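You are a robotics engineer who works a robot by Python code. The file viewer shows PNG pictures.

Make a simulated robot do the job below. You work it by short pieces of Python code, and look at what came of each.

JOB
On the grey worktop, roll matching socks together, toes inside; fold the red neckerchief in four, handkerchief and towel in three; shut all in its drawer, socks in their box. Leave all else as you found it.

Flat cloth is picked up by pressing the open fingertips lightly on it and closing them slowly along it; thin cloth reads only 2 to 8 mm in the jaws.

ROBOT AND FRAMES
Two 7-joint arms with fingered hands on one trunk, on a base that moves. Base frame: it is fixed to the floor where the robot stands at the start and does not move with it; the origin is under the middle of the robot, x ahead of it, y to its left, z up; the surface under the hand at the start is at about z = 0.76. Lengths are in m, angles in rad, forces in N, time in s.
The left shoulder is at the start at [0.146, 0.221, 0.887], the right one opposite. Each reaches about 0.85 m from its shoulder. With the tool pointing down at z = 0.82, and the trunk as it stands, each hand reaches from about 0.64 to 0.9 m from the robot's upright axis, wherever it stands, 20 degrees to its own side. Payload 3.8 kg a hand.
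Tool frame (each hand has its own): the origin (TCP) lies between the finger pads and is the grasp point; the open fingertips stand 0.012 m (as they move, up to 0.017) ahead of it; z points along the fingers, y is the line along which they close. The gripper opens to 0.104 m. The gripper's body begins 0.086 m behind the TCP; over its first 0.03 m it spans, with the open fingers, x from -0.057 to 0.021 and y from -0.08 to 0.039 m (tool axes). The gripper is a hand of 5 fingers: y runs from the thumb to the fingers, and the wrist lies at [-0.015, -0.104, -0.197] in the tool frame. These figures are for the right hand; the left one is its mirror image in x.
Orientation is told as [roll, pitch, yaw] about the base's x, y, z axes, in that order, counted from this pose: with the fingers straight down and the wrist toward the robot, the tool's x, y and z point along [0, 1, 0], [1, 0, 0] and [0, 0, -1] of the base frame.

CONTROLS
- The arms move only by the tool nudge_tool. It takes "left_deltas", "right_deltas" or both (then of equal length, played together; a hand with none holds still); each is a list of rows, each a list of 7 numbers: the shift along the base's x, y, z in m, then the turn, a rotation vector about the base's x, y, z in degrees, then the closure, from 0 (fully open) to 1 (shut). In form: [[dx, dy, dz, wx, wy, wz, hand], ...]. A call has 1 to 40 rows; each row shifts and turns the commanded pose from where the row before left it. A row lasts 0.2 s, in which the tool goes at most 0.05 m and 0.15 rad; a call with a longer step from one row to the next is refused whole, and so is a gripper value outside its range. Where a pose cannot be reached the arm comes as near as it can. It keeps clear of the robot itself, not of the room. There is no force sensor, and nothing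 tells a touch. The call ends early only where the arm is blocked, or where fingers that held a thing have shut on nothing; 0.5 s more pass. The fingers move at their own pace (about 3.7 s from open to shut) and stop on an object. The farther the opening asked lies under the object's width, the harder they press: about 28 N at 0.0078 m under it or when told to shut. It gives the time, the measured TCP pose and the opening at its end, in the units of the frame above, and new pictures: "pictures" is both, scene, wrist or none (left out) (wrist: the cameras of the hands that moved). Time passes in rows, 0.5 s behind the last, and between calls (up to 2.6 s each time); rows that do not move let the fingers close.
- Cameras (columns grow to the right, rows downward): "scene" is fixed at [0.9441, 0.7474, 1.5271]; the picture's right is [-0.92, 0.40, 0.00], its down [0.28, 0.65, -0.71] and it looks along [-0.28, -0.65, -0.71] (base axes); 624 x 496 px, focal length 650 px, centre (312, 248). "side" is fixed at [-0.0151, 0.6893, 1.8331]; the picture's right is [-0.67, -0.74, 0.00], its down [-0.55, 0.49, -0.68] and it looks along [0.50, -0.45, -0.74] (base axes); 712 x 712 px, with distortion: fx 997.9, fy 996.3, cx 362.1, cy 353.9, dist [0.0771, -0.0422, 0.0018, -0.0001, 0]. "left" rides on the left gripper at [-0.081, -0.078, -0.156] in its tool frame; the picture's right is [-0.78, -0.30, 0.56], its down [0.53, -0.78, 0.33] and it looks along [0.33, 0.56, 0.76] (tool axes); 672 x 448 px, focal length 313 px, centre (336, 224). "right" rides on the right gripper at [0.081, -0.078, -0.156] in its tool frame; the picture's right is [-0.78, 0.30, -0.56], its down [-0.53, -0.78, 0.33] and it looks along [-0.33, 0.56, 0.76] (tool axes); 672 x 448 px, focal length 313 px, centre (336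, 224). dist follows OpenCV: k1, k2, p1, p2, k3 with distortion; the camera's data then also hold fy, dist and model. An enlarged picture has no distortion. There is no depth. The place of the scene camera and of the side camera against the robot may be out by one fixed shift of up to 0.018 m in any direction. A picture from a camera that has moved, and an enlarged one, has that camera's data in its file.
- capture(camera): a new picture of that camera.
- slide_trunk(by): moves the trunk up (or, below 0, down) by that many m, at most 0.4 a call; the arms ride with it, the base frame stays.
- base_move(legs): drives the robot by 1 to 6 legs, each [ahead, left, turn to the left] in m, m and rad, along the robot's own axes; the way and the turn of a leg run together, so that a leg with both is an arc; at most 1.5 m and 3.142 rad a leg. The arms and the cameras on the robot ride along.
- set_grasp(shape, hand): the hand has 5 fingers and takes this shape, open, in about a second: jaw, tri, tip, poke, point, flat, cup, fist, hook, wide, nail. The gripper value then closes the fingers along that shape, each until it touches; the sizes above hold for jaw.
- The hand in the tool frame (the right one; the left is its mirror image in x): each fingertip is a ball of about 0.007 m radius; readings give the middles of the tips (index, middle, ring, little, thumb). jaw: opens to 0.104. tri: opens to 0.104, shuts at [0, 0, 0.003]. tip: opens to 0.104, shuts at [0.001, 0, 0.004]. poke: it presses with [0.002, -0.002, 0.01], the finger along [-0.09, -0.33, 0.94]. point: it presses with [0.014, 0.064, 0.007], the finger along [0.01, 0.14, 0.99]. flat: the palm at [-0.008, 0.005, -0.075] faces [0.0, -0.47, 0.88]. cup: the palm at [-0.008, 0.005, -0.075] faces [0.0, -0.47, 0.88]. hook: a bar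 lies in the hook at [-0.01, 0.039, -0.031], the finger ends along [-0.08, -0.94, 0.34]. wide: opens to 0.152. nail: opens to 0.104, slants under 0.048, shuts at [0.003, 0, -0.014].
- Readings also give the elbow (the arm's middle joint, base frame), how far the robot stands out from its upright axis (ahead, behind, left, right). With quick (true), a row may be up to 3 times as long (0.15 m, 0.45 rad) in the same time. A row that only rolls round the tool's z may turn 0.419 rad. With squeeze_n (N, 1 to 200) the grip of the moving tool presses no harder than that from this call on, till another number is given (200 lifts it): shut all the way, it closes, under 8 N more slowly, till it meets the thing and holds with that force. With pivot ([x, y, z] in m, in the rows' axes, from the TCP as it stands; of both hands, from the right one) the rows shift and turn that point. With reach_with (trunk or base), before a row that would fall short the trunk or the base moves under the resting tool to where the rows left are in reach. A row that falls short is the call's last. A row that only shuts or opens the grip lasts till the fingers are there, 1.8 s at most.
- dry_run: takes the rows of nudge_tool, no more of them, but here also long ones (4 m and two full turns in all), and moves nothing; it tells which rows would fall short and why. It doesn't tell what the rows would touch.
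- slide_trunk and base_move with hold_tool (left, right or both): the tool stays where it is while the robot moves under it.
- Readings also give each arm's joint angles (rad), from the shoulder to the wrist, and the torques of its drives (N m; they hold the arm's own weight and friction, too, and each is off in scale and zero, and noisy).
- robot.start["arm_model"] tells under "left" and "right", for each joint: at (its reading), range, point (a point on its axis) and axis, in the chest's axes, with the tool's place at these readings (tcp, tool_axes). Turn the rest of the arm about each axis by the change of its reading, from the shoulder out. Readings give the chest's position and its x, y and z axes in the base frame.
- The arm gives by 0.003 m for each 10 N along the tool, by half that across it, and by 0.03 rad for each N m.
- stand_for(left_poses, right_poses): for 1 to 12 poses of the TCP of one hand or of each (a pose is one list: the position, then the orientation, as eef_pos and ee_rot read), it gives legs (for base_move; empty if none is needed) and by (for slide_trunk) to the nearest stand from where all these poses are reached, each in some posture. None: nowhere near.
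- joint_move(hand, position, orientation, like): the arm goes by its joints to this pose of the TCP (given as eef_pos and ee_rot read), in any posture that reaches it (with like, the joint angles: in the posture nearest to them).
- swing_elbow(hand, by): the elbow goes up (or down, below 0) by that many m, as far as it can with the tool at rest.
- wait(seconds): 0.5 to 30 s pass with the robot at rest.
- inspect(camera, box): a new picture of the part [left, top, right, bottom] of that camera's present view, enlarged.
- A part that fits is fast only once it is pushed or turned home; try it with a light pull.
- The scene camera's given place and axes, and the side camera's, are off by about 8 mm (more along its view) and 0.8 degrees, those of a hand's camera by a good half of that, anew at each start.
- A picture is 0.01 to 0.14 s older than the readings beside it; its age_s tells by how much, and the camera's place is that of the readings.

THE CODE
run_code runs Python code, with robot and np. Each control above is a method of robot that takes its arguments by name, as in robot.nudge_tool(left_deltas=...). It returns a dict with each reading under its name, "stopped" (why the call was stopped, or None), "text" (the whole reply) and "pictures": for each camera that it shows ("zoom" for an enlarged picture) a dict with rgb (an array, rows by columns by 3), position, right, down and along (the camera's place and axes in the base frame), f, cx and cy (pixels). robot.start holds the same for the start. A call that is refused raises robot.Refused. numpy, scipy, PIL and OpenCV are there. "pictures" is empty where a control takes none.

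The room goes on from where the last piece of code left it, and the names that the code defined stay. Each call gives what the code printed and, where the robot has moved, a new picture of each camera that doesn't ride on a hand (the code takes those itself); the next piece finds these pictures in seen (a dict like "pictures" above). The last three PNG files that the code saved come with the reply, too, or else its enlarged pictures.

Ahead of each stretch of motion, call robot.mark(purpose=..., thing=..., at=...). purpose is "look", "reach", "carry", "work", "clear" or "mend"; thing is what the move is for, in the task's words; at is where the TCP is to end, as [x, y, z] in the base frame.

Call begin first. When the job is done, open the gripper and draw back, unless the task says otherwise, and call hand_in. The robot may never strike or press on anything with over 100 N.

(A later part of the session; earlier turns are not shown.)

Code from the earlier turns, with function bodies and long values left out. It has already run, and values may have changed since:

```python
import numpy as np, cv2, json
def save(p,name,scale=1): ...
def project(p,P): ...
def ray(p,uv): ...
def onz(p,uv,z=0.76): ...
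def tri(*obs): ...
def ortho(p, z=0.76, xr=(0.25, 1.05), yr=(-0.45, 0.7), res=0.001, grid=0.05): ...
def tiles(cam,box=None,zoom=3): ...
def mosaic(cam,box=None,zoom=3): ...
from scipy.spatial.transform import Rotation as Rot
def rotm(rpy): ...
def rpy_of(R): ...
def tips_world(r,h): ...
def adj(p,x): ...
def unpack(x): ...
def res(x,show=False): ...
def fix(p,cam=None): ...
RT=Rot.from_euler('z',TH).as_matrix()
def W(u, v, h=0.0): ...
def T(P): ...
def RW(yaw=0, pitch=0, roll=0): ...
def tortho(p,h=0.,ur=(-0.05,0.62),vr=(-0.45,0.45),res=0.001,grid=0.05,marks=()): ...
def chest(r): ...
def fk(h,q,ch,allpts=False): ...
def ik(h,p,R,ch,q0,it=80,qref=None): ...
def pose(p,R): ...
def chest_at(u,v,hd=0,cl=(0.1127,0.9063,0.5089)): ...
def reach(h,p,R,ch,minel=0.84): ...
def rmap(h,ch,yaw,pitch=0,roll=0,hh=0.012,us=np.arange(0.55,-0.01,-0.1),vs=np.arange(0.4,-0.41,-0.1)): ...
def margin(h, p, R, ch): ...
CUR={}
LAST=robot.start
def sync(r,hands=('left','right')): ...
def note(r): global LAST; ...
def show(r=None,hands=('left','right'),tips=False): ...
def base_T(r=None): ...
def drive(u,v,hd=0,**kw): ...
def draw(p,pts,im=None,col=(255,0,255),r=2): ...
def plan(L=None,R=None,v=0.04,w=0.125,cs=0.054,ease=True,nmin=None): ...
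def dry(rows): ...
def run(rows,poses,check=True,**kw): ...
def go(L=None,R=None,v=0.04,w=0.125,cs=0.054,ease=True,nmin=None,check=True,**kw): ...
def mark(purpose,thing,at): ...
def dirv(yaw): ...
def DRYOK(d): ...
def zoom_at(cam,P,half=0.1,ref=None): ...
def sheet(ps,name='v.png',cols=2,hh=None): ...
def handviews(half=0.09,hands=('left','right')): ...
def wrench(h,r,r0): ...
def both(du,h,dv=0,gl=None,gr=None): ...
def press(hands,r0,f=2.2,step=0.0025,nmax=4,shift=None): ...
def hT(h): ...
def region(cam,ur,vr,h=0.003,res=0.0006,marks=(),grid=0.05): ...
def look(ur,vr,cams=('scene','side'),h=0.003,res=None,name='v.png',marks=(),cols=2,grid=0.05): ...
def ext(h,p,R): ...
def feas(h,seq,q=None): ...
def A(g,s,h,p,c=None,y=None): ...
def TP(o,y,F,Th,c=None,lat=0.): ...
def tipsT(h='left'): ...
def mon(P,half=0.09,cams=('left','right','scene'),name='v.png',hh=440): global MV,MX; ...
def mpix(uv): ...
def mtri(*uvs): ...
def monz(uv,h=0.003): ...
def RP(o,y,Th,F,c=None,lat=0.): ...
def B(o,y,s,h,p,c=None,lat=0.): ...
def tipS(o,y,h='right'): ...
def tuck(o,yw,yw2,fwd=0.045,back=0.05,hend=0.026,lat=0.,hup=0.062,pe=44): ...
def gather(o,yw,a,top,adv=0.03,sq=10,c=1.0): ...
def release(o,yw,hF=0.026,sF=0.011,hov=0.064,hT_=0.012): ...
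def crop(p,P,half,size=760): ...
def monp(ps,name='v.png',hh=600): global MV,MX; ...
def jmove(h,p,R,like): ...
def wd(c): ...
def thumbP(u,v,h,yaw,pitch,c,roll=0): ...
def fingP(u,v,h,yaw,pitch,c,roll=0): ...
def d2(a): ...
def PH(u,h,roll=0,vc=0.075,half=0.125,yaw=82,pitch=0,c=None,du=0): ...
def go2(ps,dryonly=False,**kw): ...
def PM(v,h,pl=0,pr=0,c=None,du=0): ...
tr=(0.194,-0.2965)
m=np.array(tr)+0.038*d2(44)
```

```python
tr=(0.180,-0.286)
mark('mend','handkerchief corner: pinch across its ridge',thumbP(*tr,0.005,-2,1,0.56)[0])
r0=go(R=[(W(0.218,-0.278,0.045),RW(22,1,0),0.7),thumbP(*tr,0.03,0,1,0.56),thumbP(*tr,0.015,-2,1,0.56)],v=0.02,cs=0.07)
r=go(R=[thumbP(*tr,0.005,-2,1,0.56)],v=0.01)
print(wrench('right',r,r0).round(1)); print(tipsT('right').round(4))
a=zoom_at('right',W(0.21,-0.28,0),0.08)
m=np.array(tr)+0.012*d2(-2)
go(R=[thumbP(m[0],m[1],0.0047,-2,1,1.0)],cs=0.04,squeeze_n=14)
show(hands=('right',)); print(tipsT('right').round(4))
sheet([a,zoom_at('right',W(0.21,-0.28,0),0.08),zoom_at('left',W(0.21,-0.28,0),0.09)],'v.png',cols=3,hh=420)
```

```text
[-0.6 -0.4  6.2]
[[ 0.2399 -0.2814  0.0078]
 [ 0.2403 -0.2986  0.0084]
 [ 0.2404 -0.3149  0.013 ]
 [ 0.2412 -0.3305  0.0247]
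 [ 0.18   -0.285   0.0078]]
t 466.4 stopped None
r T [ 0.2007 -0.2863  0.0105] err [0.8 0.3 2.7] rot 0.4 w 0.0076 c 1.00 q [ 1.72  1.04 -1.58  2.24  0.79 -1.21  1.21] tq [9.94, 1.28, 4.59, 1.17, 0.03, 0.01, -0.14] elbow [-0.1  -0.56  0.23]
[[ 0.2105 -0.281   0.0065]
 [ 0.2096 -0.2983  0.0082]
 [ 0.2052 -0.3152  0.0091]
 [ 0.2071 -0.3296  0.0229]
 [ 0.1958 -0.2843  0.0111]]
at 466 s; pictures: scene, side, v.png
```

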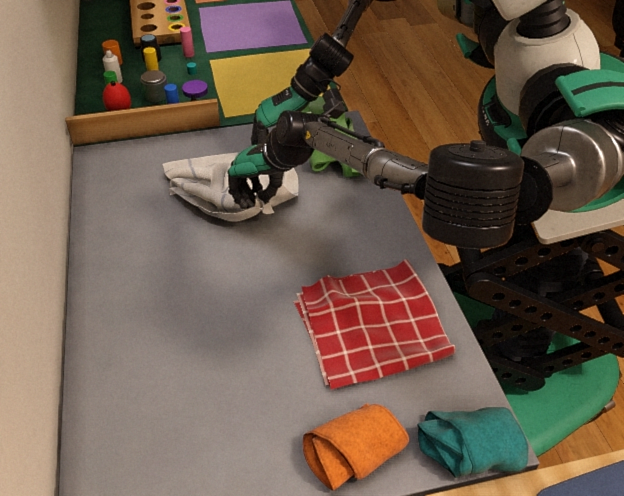

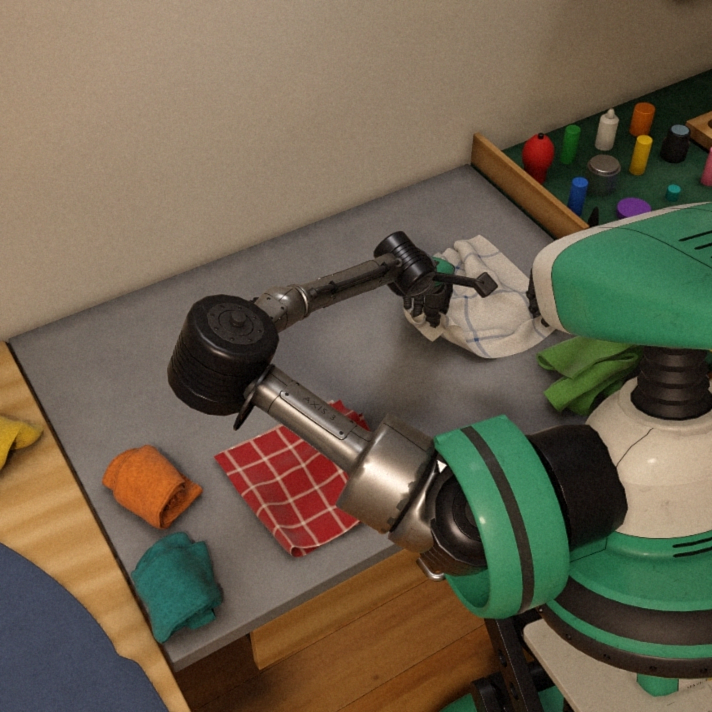

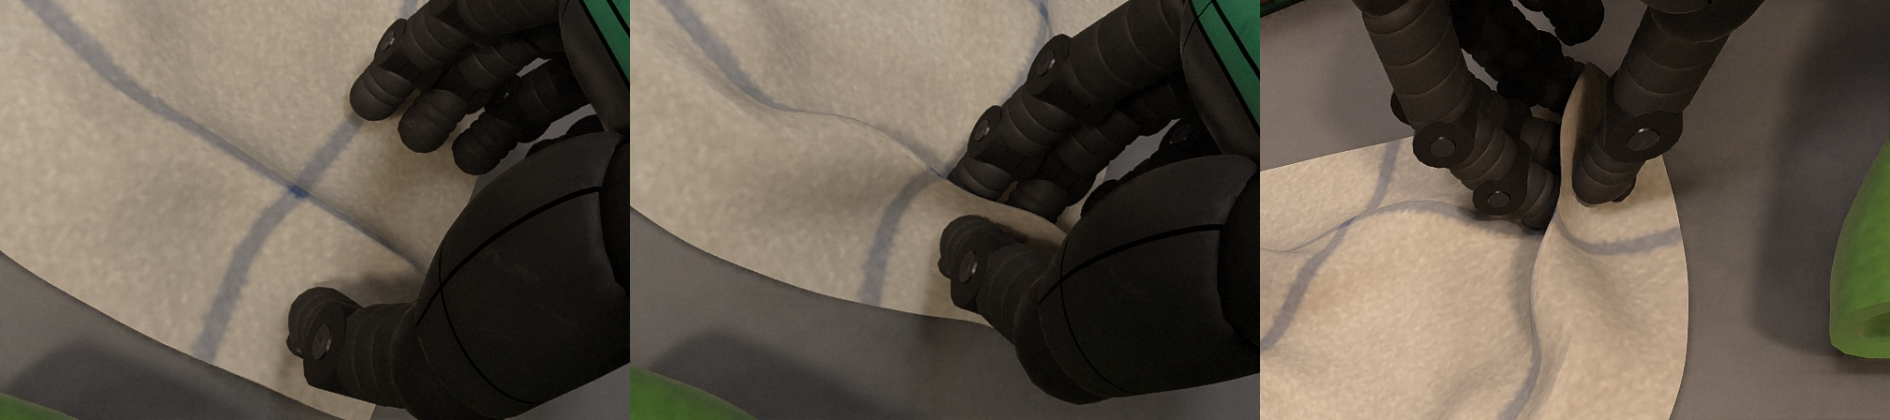

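```python
def HH(u,h,pit=0,vc=-0.135,half=0.093,du=0.0,c=None):
    # both hands tilted forward by pit about the v axis
    Rt=Rot.from_rotvec(-np.radians(pit)*(RT@np.array([0,1,0]))).as_matrix()
    return (W(u+du,vc+half,h),Rt@RW(-56,0,0),c),(W(u-du,vc-half,h),Rt@RW(0,0,0),c)
mark('work','handkerchief: lift and spread it',W(0.45,-0.135,0.28))
go(R=[(W(0.205,-0.288,0.035),None,None)],v=0.015)
show(hands=('right',))
up=[HH(0.27,0.11,6,vc=-0.19,du=0.012),HH(0.36,0.22,18,vc=-0.15),HH(0.455,0.28,30)]
go2(up,v=0.035)
show()
mon(W(0.45,-0.135,0.14),0.22,cams=('scene','side'),hh=520)
sheet([robot.capture(camera=c)['pictures'][c] for c in('left','right')],'h.png',cols=2,hh=400)
```

```text
t 467.4 stopped None
r T [ 0.2045 -0.2878  0.0348] err [-0.4  0.3 -0.2] rot 0.2 w 0.0068 c 1.00 q [ 1.75  1.04 -1.54  2.24  0.87 -1.25  1.17] tq [12.93, 1.18, 7.37, 0.75, -0.68, 0.28, -0.12] elbow [-0.1  -0.57  0.24]
t 470.5 stopped None
l T [ 0.4553 -0.0421  0.2804] err [ 0.3 -0.1  0.4] rot 0.2 w 0.0049 c 1.00 q [ 2.44  0.74 -1.9   1.44  1.7  -0.7  -0.2 ] tq [18.24, -2.09, 8.39, -2.93, -0.28, 0.96, 0.2] elbow [0.08 0.27 0.38]
r T [ 0.4544 -0.2277  0.2793] err [-0.5  0.4 -0.7] rot 0.4 w 0.0068 c 1.00 q [ 2.05  0.44 -1.42  1.38  0.81 -1.01  0.94] tq [19.2, 0.16, 7.71, -0.49, -0.93, 0.54, -0.05] elbow [ 0.02 -0.45  0.31]
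at 471 s; pictures: scene, side, v.png, h.png
```

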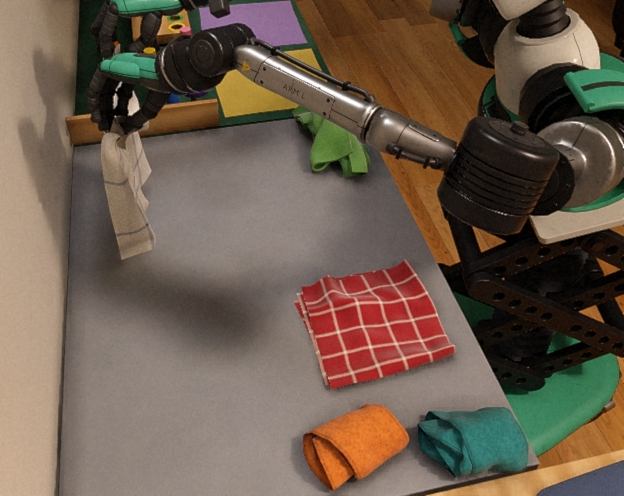

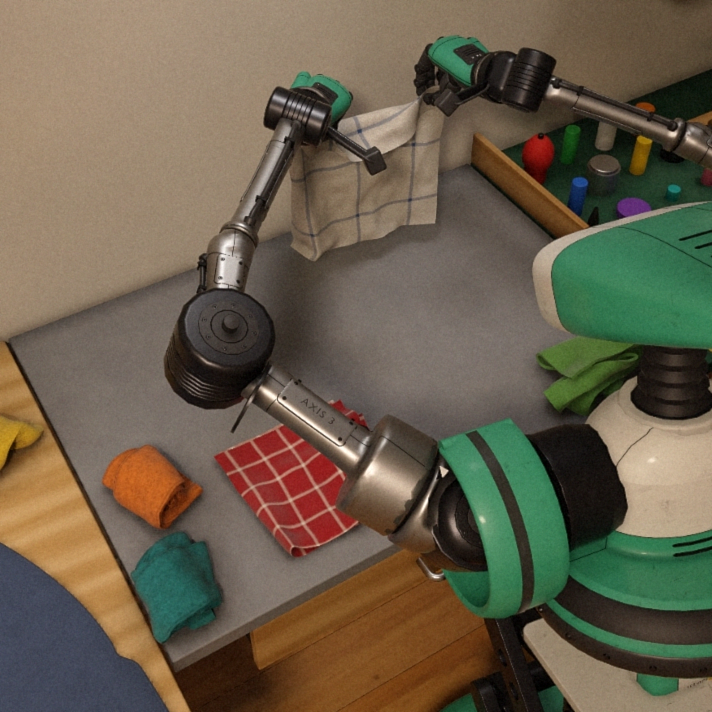

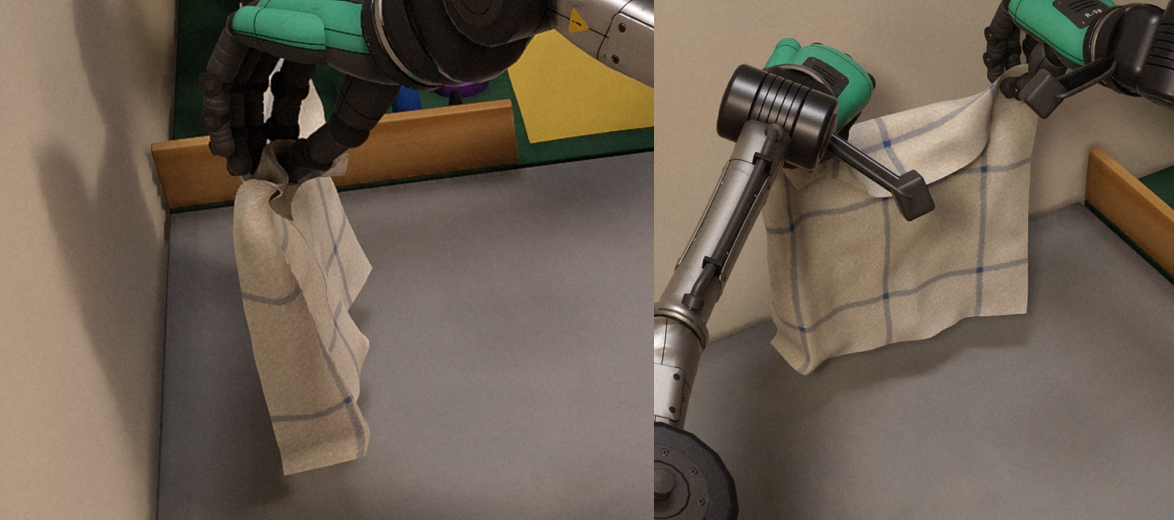

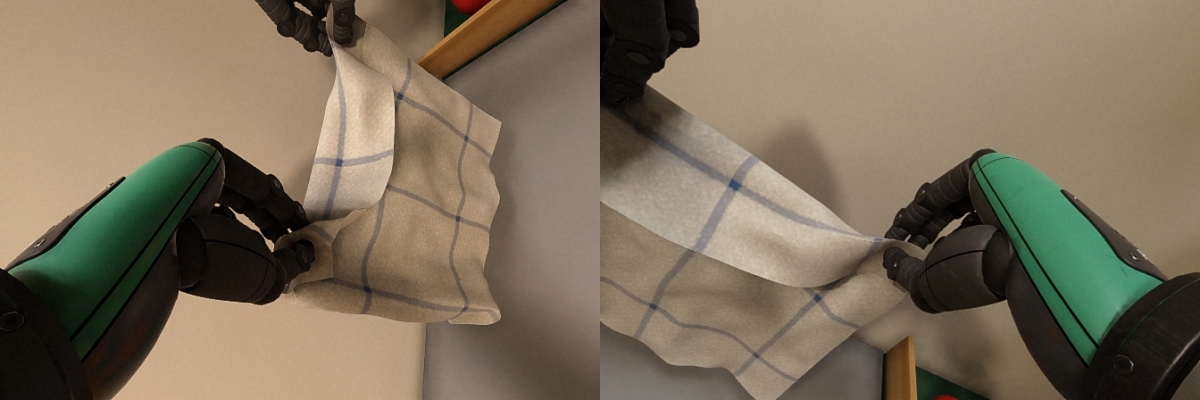

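```python
mark('work','handkerchief: lay it flat',W(0.245,-0.14,0.015))
dn=[HH(0.475,0.24,28,vc=-0.14),HH(0.43,0.205,22,vc=-0.14),HH(0.32,0.12,10,vc=-0.14),HH(0.235,0.072,8,vc=-0.14),HH(0.243,0.035,6,vc=-0.14)]
go2(dn,v=0.026)
show()
look((0.12,0.52),(-0.32,0.08),cams=('scene','side'),h=0.003,name='o.png',cols=2)
sheet([robot.capture(camera=c)['pictures'][c] for c in('left','right')],'h.png',cols=2,hh=448)
```

```text
t 475.2 stopped None
l T [ 0.2426 -0.0469  0.0344] err [-0.3  0.2 -0.6] rot 0.4 w 0.0049 c 1.00 q [ 2.32  1.02 -2.16  2.17  1.24 -0.64  0.49] tq [13.22, -2.12, 7.97, -1.62, -0.3, 0.58, 0.07] elbow [0.05 0.34 0.32]
r T [ 0.2421 -0.2328  0.0347] err [-0.8  0.3 -0.3] rot 0.2 w 0.0068 c 1.00 q [ 1.75  0.83 -1.57  2.13  0.74 -1.26  1.26] tq [13.51, 0.8, 7.26, 0.35, -0.96, 0.32, -0.13] elbow [-0.05 -0.53  0.23]
at 475 s; pictures: scene, side, o.png, h.png
```

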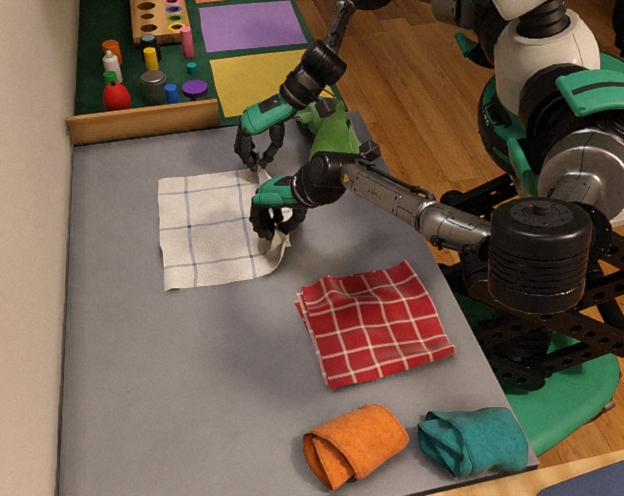

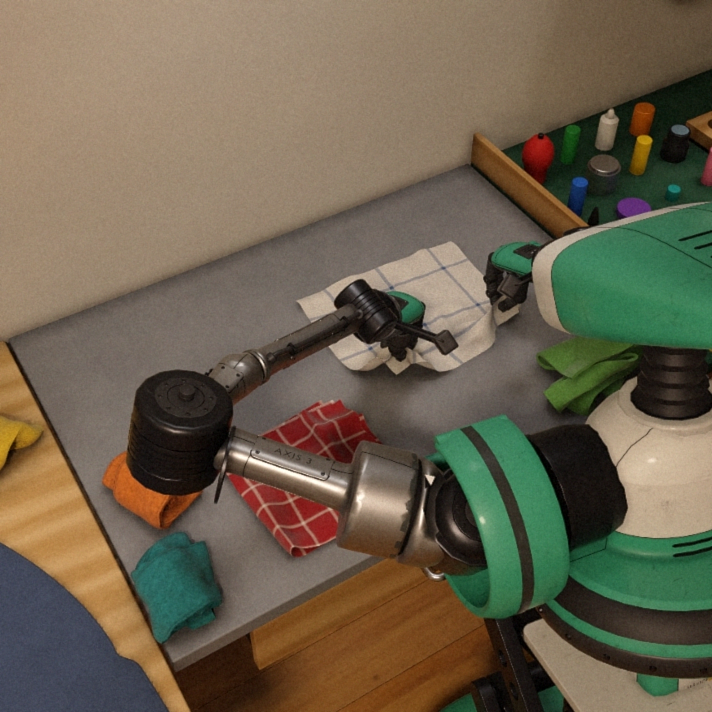

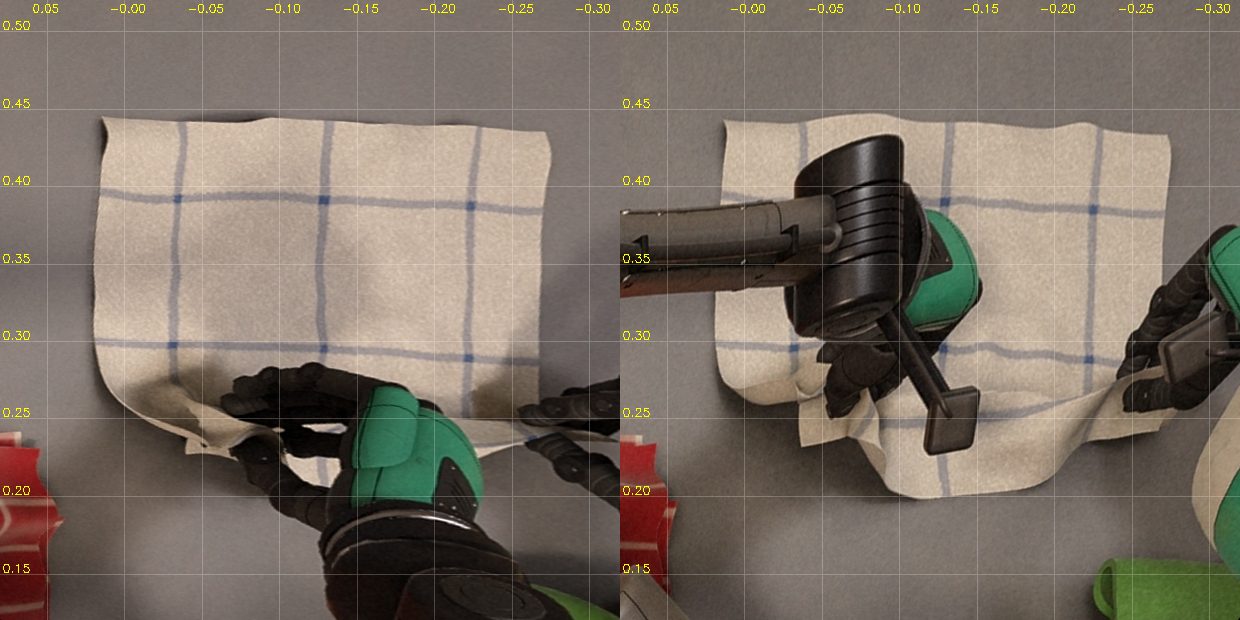

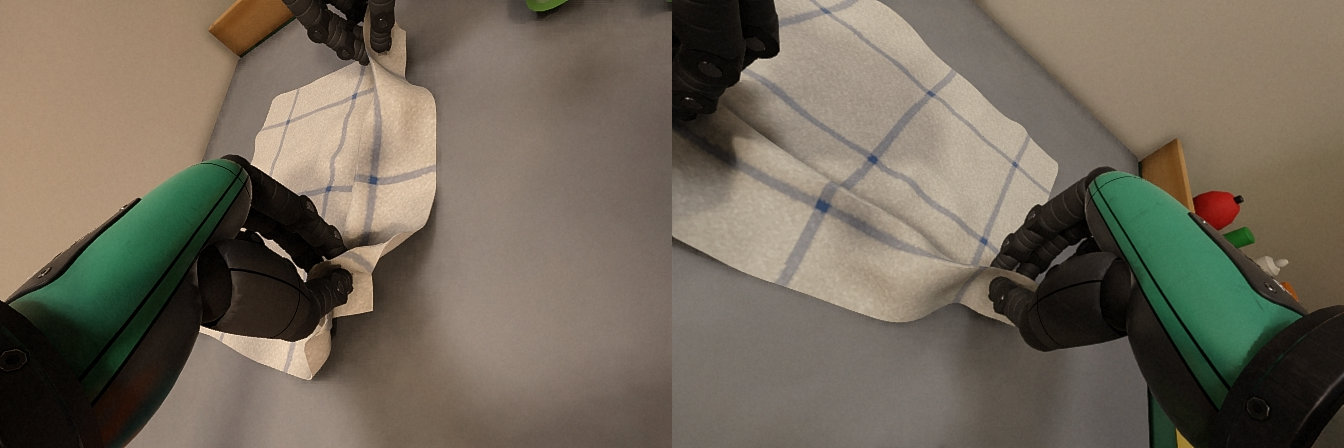

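```python
r0=LAST
fl=(0.220,-0.052); fr=(0.224,-0.237)
go(L=[fingP(*fl,0.018,-52,3,1.0),fingP(*fl,0.0075,-52,2,1.0)],R=[fingP(*fr,0.018,0,3,1.0),fingP(*fr,0.0075,0,2,1.0)],v=0.015)
r=go(L=[fingP(*fl,0.0065,-52,1.5,0.88),fingP(*fl,0.0065,-52,1,0.55)],R=[fingP(*fr,0.0065,0,1.5,0.88),fingP(*fr,0.0065,0,1,0.58)],v=0.012,cs=0.045)
print(wrench('left',r,r0).round(1),wrench('right',r,r0).round(1)); show(); print(tipsT('left').round(4)); print(tipsT('right').round(4))
sheet(handviews(0.12),'v.png',cols=2,hh=448)
look((0.10,0.5),(-0.32,0.08),cams=('scene','side'),h=0.003,name='o.png',cols=2)
```

```text
[0.1 1.2 5.1] [1.4 0.1 4.1]
t 479.4 stopped None
l T [ 0.2006 -0.0277  0.0109] err [-0.6  0.4  0.9] rot 0.2 w 0.0486 c 0.55 q [ 2.31  1.12 -2.2   2.3   1.17 -0.68  0.61] tq [11.22, -3.05, 6.41, -1.21, -0.22, 0.26, 0.03] elbow [0.03 0.36 0.3 ]
r T [ 0.1948 -0.237   0.0115] err [-0.3  0.   1.5] rot 0.4 w 0.046 c 0.58 q [ 1.74  0.9  -1.6   2.24  0.79 -1.29  1.29] tq [10.96, 1.2, 5.3, 0.86, -0.53, 0.08, -0.11] elbow [-0.06 -0.54  0.23]
[[ 0.2138 -0.0543  0.0073]
 [ 0.2284 -0.0454  0.0085]
 [ 0.2408 -0.0336  0.011 ]
 [ 0.2545 -0.0268  0.0242]
 [ 0.1775  0.0006  0.007 ]]
[[ 0.2243 -0.2309  0.0073]
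 [ 0.2236 -0.2482  0.0081]
 [ 0.2237 -0.2653  0.0116]
 [ 0.226  -0.2793  0.0232]
 [ 0.1619 -0.2372  0.0083]]
at 479 s; pictures: scene, side, v.png, o.png
```

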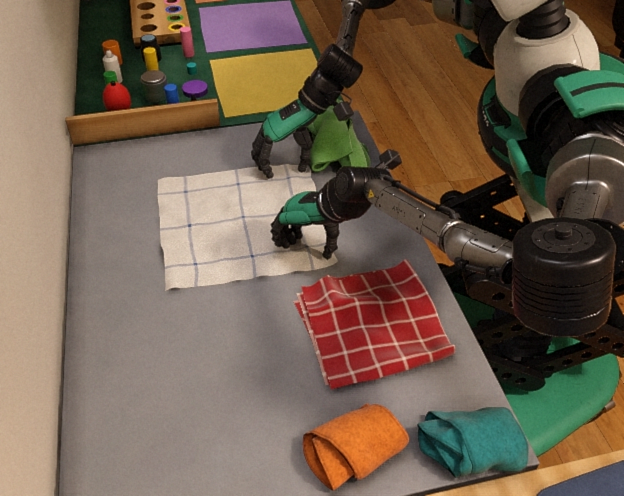

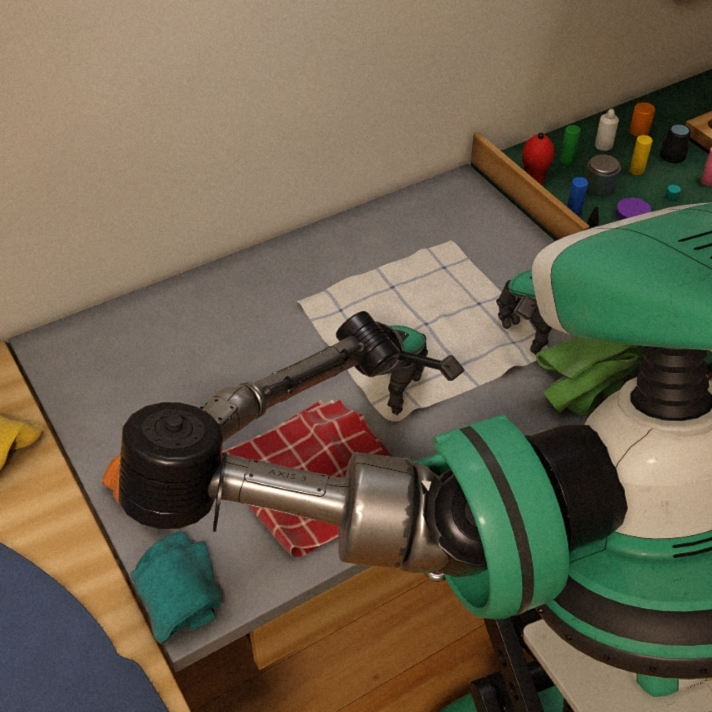

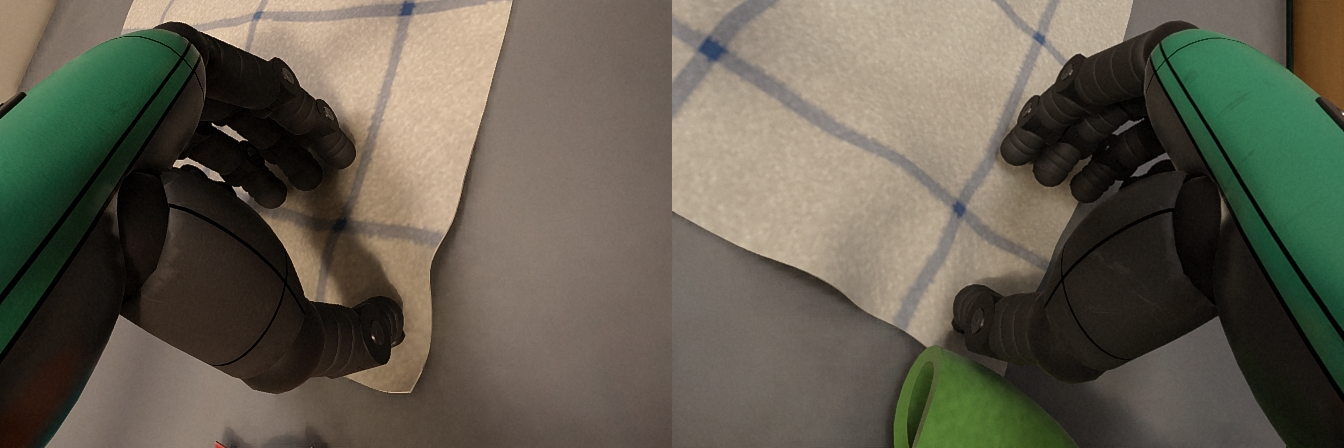

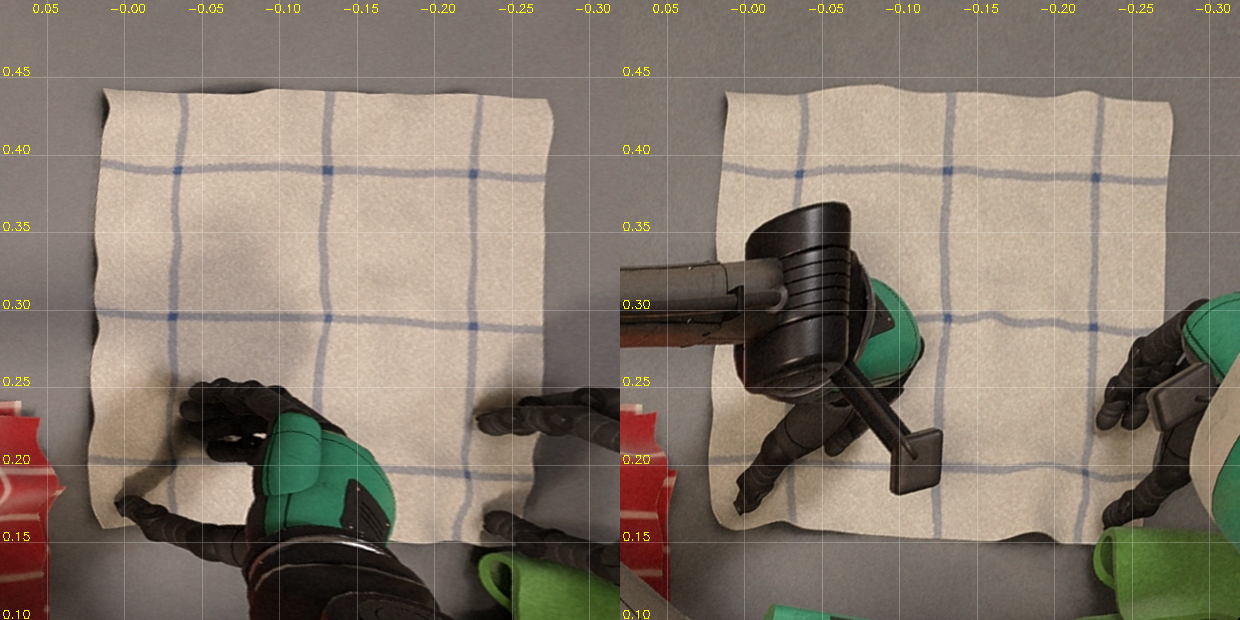

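```python
def ZP(u,h,pit=0.7,c=None,vl=-0.005,vr=-0.241,sk=0.0035,yaw=-1.7):
    return (W(u+sk,vl,h),RW(yaw,pit,0),c),(W(u-sk,vr,h),RW(yaw,pit,0),c)
mark('reach','handkerchief: its third line',W(0.248,-0.123,0.01))
pl=T(CUR['left'][0]); pr=T(CUR['right'][0])
a1,b1=ZP(0.248,0.04,c=0.5); a2,b2=ZP(0.248,0.018,c=0.5)
r0=go(L=[(W(pl[0]+0.003,pl[1],0.032),None,None),a1,a2],R=[(W(pr[0]+0.003,pr[1],0.03),None,None),b1,b2],v=0.025,w=0.14)
r=go2([ZP(0.248,0.0083,c=0.5)],v=0.01)
print(wrench('left',r,r0).round(1),wrench('right',r,r0).round(1)); show(); print(tipsT('left').round(4)); print(tipsT('right').round(4))
look((0.12,0.47),(-0.32,0.06),cams=('left','right'),h=0.002,name='o.png',cols=2)
```

```text
[-2.5  1.9 11.8] [-0.7 -0.7  7.5]
t 482.5 stopped None
l T [ 0.2518 -0.0048  0.0125] err [0.3 0.2 4.2] rot 0.3 w 0.0509 c 0.50 q [ 2.22  0.93 -2.1   2.24  0.87 -1.21  1.64] tq [9.17, -2.92, 4.2, -1.44, -0.01, -0.01, 0.1] elbow [0.07 0.32 0.31]
r T [ 0.2437 -0.24    0.0111] err [-0.6  1.1  2.8] rot 0.1 w 0.0509 c 0.50 q [ 1.75  0.8  -1.6   2.05  0.82 -1.24  1.23] tq [11.82, 0.12, 5.09, 0.4, -0.19, -0.02, -0.19] elbow [-0.04 -0.53  0.23]
[[ 0.2847 -0.0115  0.0092]
 [ 0.285   0.0053  0.0093]
 [ 0.2851  0.0225  0.0124]
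 [ 0.2885  0.037   0.0257]
 [ 0.2178 -0.004   0.0097]]
[[ 0.2767 -0.235   0.0084]
 [ 0.2766 -0.2522  0.0075]
 [ 0.2757 -0.2694  0.0121]
 [ 0.2771 -0.283   0.0228]
 [ 0.2117 -0.2391  0.0078]]
at 483 s; pictures: scene, side, o.png
```

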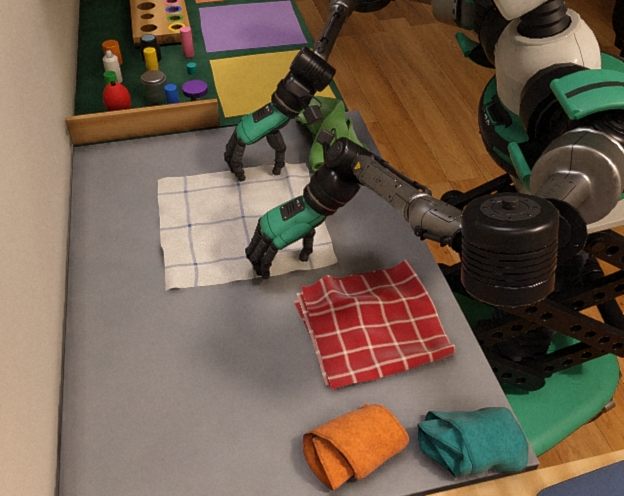

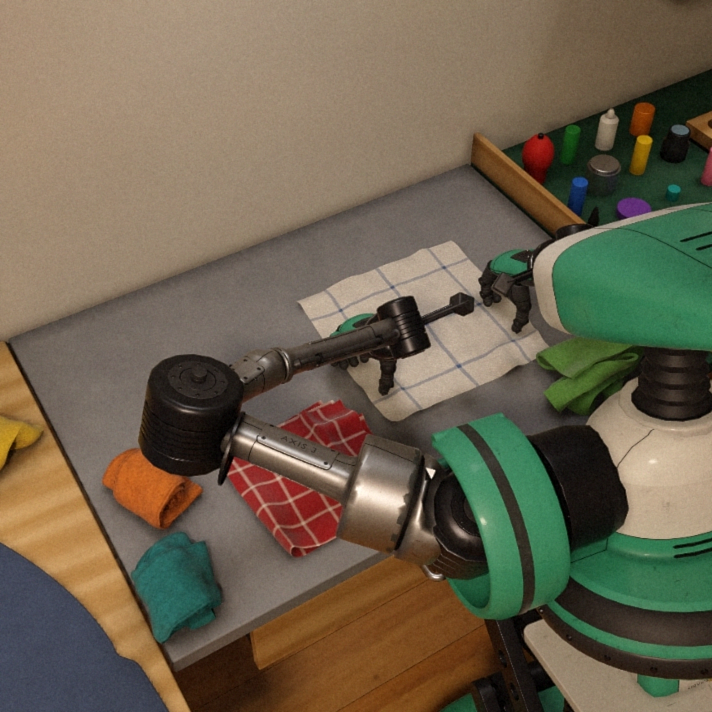

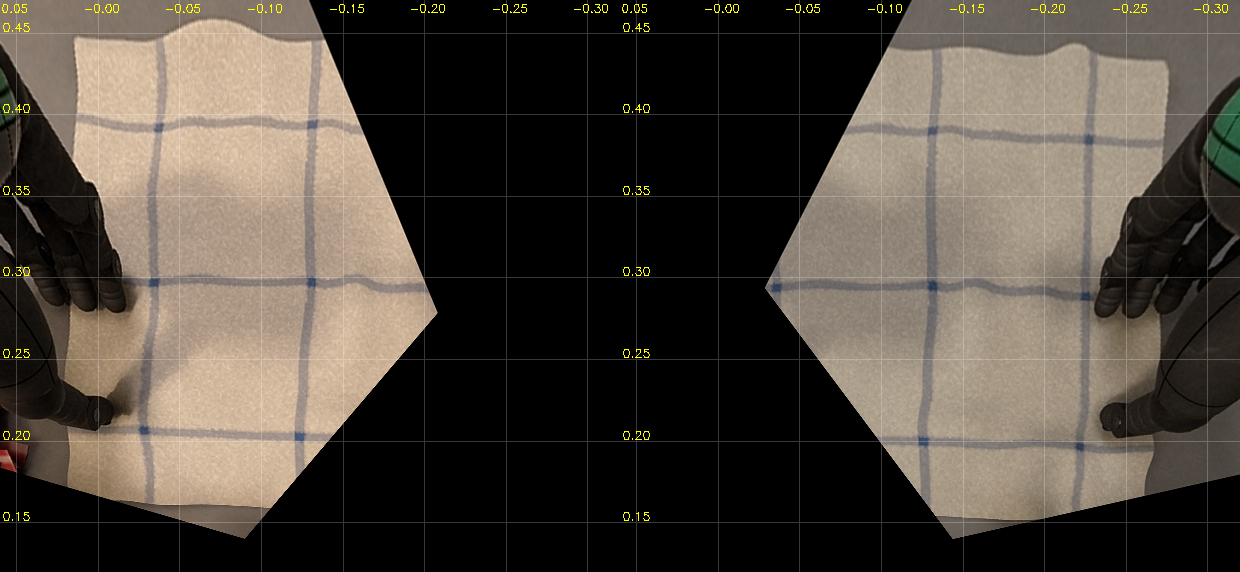

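```python
def ZQ(u,h,pit=0.7,c=None,**k):
    a,b=ZP(u,h,pit,c,**k); return (a[0]+[0,0,0.0014],a[1],a[2]),b
go2([ZQ(0.248,0.0085,c=0.52),ZQ(0.248,0.0085,c=1.0)],cs=0.04,squeeze_n=14)
show(); print(tipsT('left').round(4)); print(tipsT('right').round(4))
sheet(handviews(0.11)+[zoom_at('scene',W(0.27,-0.125,0),0.2)],'v.png',cols=3,hh=420)
look((0.12,0.47),(-0.32,0.06),cams=('scene','side'),h=0.002,name='o.png',cols=2)
```

```text
t 487.4 stopped None
l T [ 0.2511 -0.0043  0.0115] err [-0.3  0.8  1.6] rot 0.2 w 0.011 c 1.00 q [ 2.22  0.93 -2.1   2.24  0.87 -1.21  1.64] tq [11.61, -2.01, 5.79, -1.26, -0.31, -0.21, 0.01] elbow [0.07 0.32 0.31]
r T [ 0.2433 -0.2402  0.01  ] err [-1.1  1.   1.5] rot 0.2 w 0.0084 c 1.00 q [ 1.75  0.8  -1.6   2.06  0.82 -1.24  1.23] tq [12.75, 1.24, 5.82, 0.49, -0.46, -0.01, -0.12] elbow [-0.04 -0.53  0.23]
[[ 0.2618 -0.0114  0.0087]
 [ 0.2642  0.0067  0.0085]
 [ 0.2604  0.0231  0.0119]
 [ 0.2626  0.039   0.0239]
 [ 0.2482 -0.0052  0.0116]]
[[ 0.2527 -0.2353  0.0072]
 [ 0.2517 -0.2513  0.0085]
 [ 0.2501 -0.2678  0.0106]
 [ 0.2516 -0.2835  0.0222]
 [ 0.2393 -0.2398  0.0091]]
at 487 s; pictures: scene, side, v.png, o.png
```

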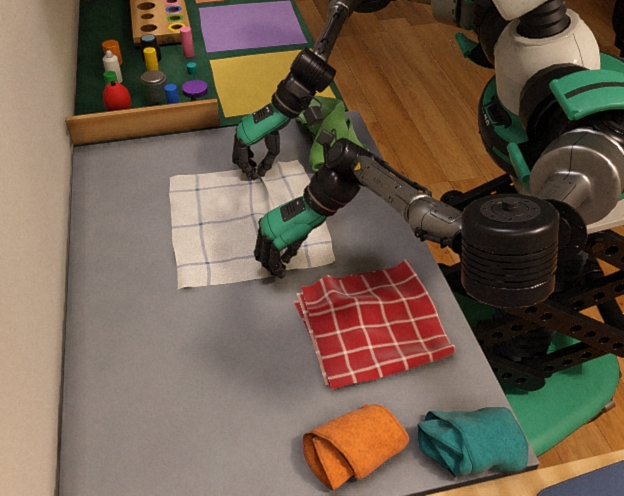

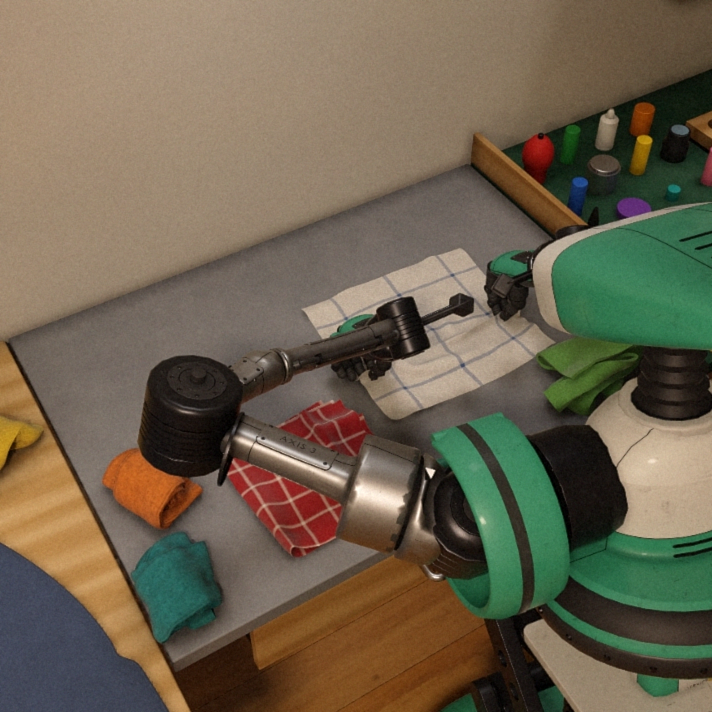

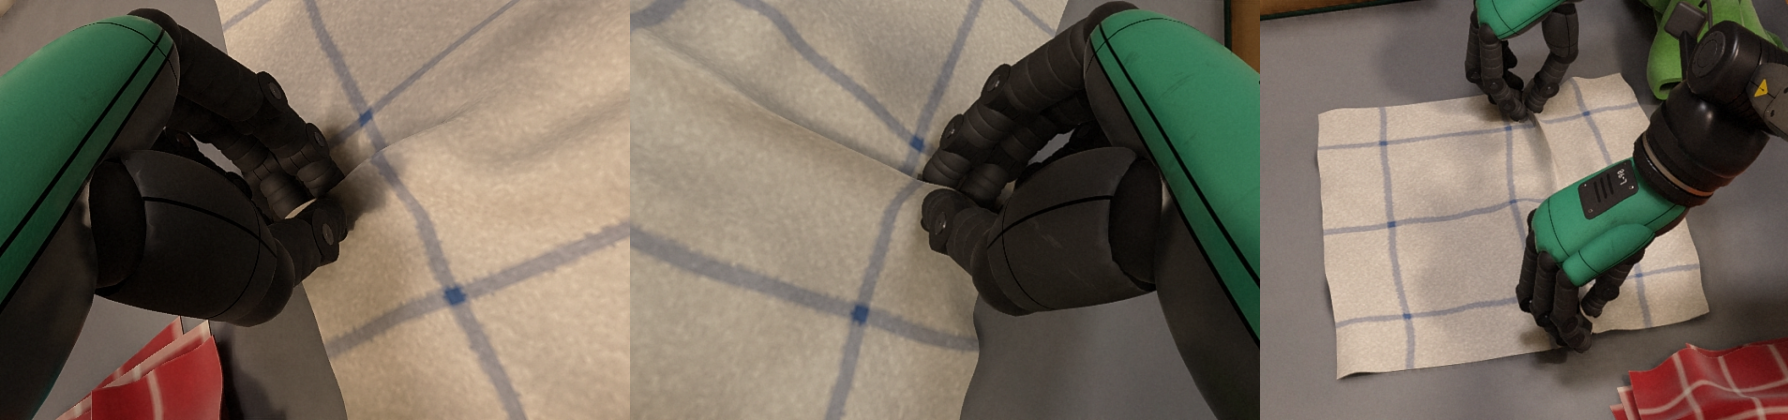

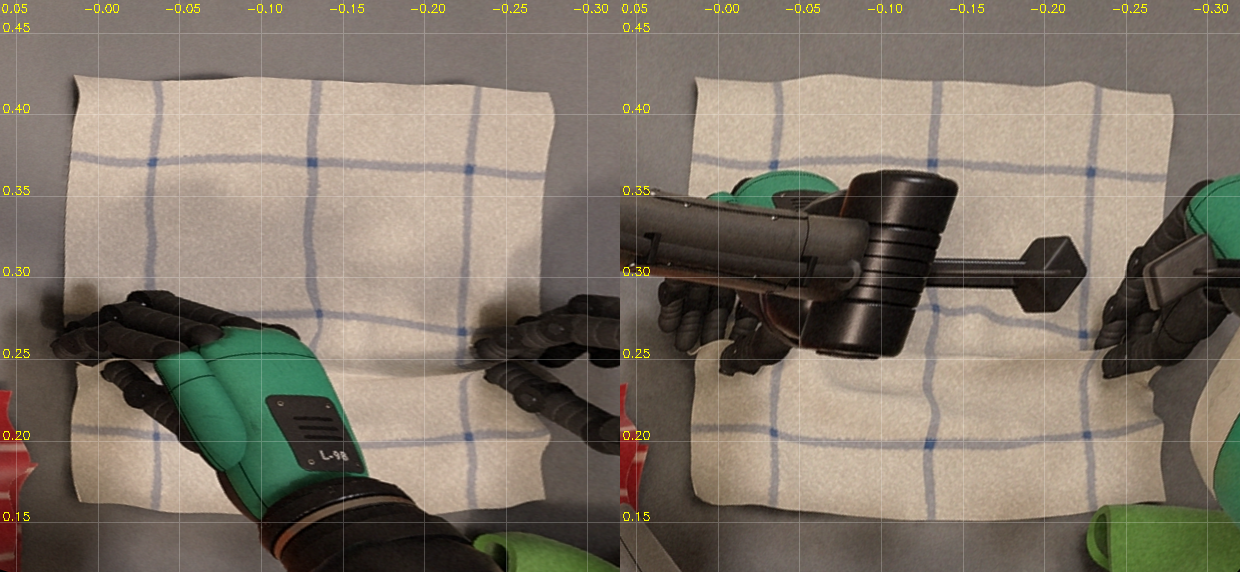

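```python
mark('work','handkerchief: fold in three',W(0.40,-0.123,0.03))
try:
    go2([ZQ(0.252,0.034)],v=0.012)
except RuntimeError as e: print(e)
show(); print(tipsT('left').round(4)); print(tipsT('right').round(4))
sheet(handviews(0.11)+[zoom_at('scene',W(0.27,-0.125,0),0.2)],'v.png',cols=3,hh=420)
```

```text
t 489.3 stopped None
l T [ 0.255  -0.0046  0.0355] err [-0.4  0.5  0.1] rot 0.0 w 0.0106 c 1.00 q [ 2.26  0.94 -2.06  2.24  0.95 -1.24  1.59] tq [13.33, -2.2, 7.39, -1.97, -0.6, -0.13, 0.07] elbow [0.07 0.32 0.32]
r T [ 0.2476 -0.2403  0.0324] err [-0.7  0.9 -1.6] rot 0.2 w 0.0057 c 1.00 q [ 1.78  0.8  -1.56  2.05  0.88 -1.28  1.2 ] tq [14.36, 1.14, 7.63, 0.74, -0.87, 0.32, -0.04] elbow [-0.04 -0.53  0.24]
[[ 0.2657 -0.0117  0.0326]
 [ 0.2667  0.006   0.0328]
 [ 0.2643  0.0227  0.0359]
 [ 0.2666  0.0387  0.0478]
 [ 0.2521 -0.0055  0.0356]]
[[ 0.2572 -0.2341  0.0291]
 [ 0.2547 -0.2513  0.0312]
 [ 0.2514 -0.2681  0.0326]
 [ 0.2529 -0.2834  0.044 ]
 [ 0.245  -0.24    0.0323]]
at 489 s; pictures: scene, side, v.png
```

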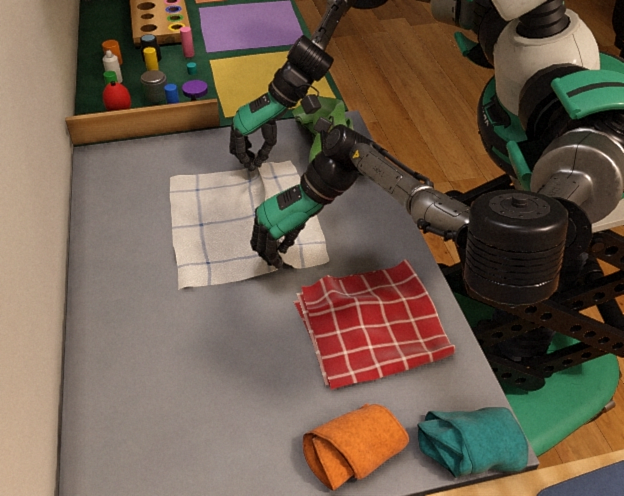

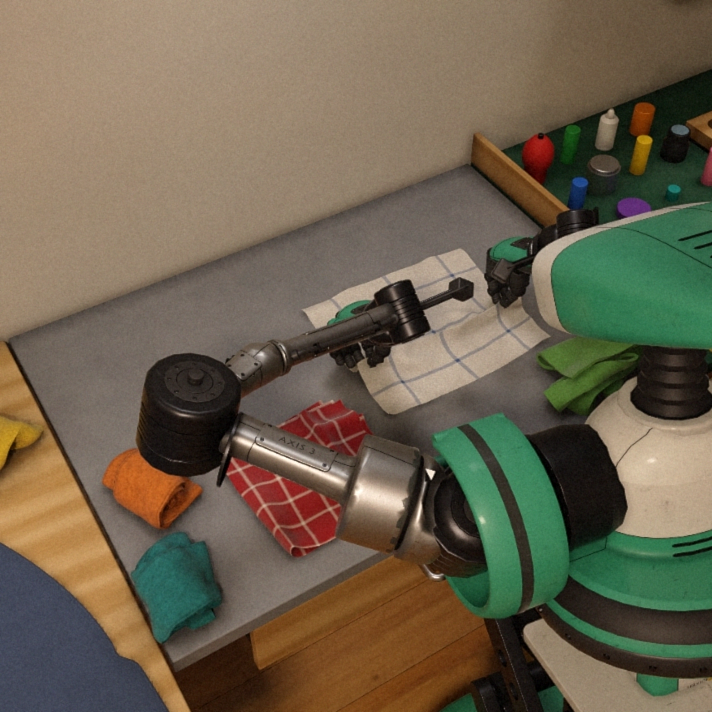

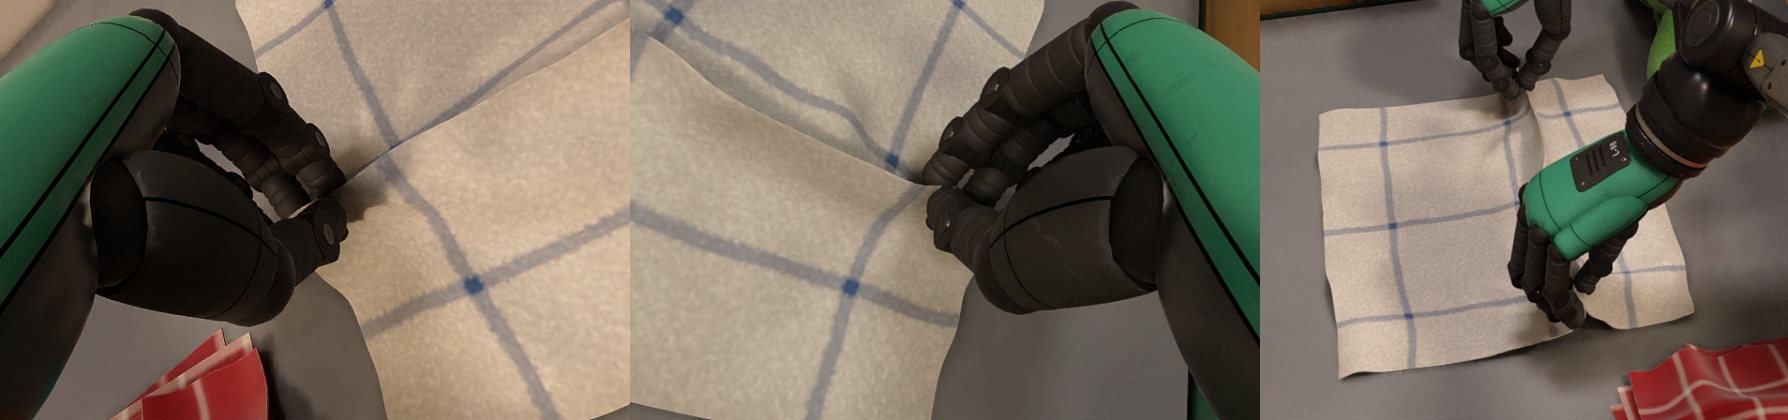

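```python
go2([ZQ(0.268,0.068),ZQ(0.295,0.09),ZQ(0.328,0.094,-2),ZQ(0.362,0.078,-5)],v=0.018)
show()
sheet(handviews(0.14)+[zoom_at('scene',W(0.35,-0.125,0.03),0.2)],'v.png',cols=3,hh=420)
look((0.2,0.5),(-0.32,0.06),cams=('scene','side'),h=0.002,name='o.png',cols=2)
```

```text
t 491.7 stopped None
l T [ 0.3657 -0.0041  0.0792] err [ 0.4  0.8 -0.2] rot 0.2 w 0.0099 c 1.00 q [ 2.26  0.78 -1.98  1.73  1.3  -1.14  1.18] tq [16.61, -2.42, 8.82, -2.85, -0.44, 0.05, 0.02] elbow [0.09 0.28 0.33]
r T [ 0.3575 -0.241   0.0762] err [-1.   0.1 -1.8] rot 0.2 w 0.0057 c 1.00 q [ 1.87  0.51 -1.5   1.46  1.14 -1.25  0.86] tq [17.78, 0.75, 7.61, 0.33, -0.65, 0.5, -0.04] elbow [ 0.02 -0.46  0.26]
at 492 s; pictures: scene, side, v.png, o.png
```

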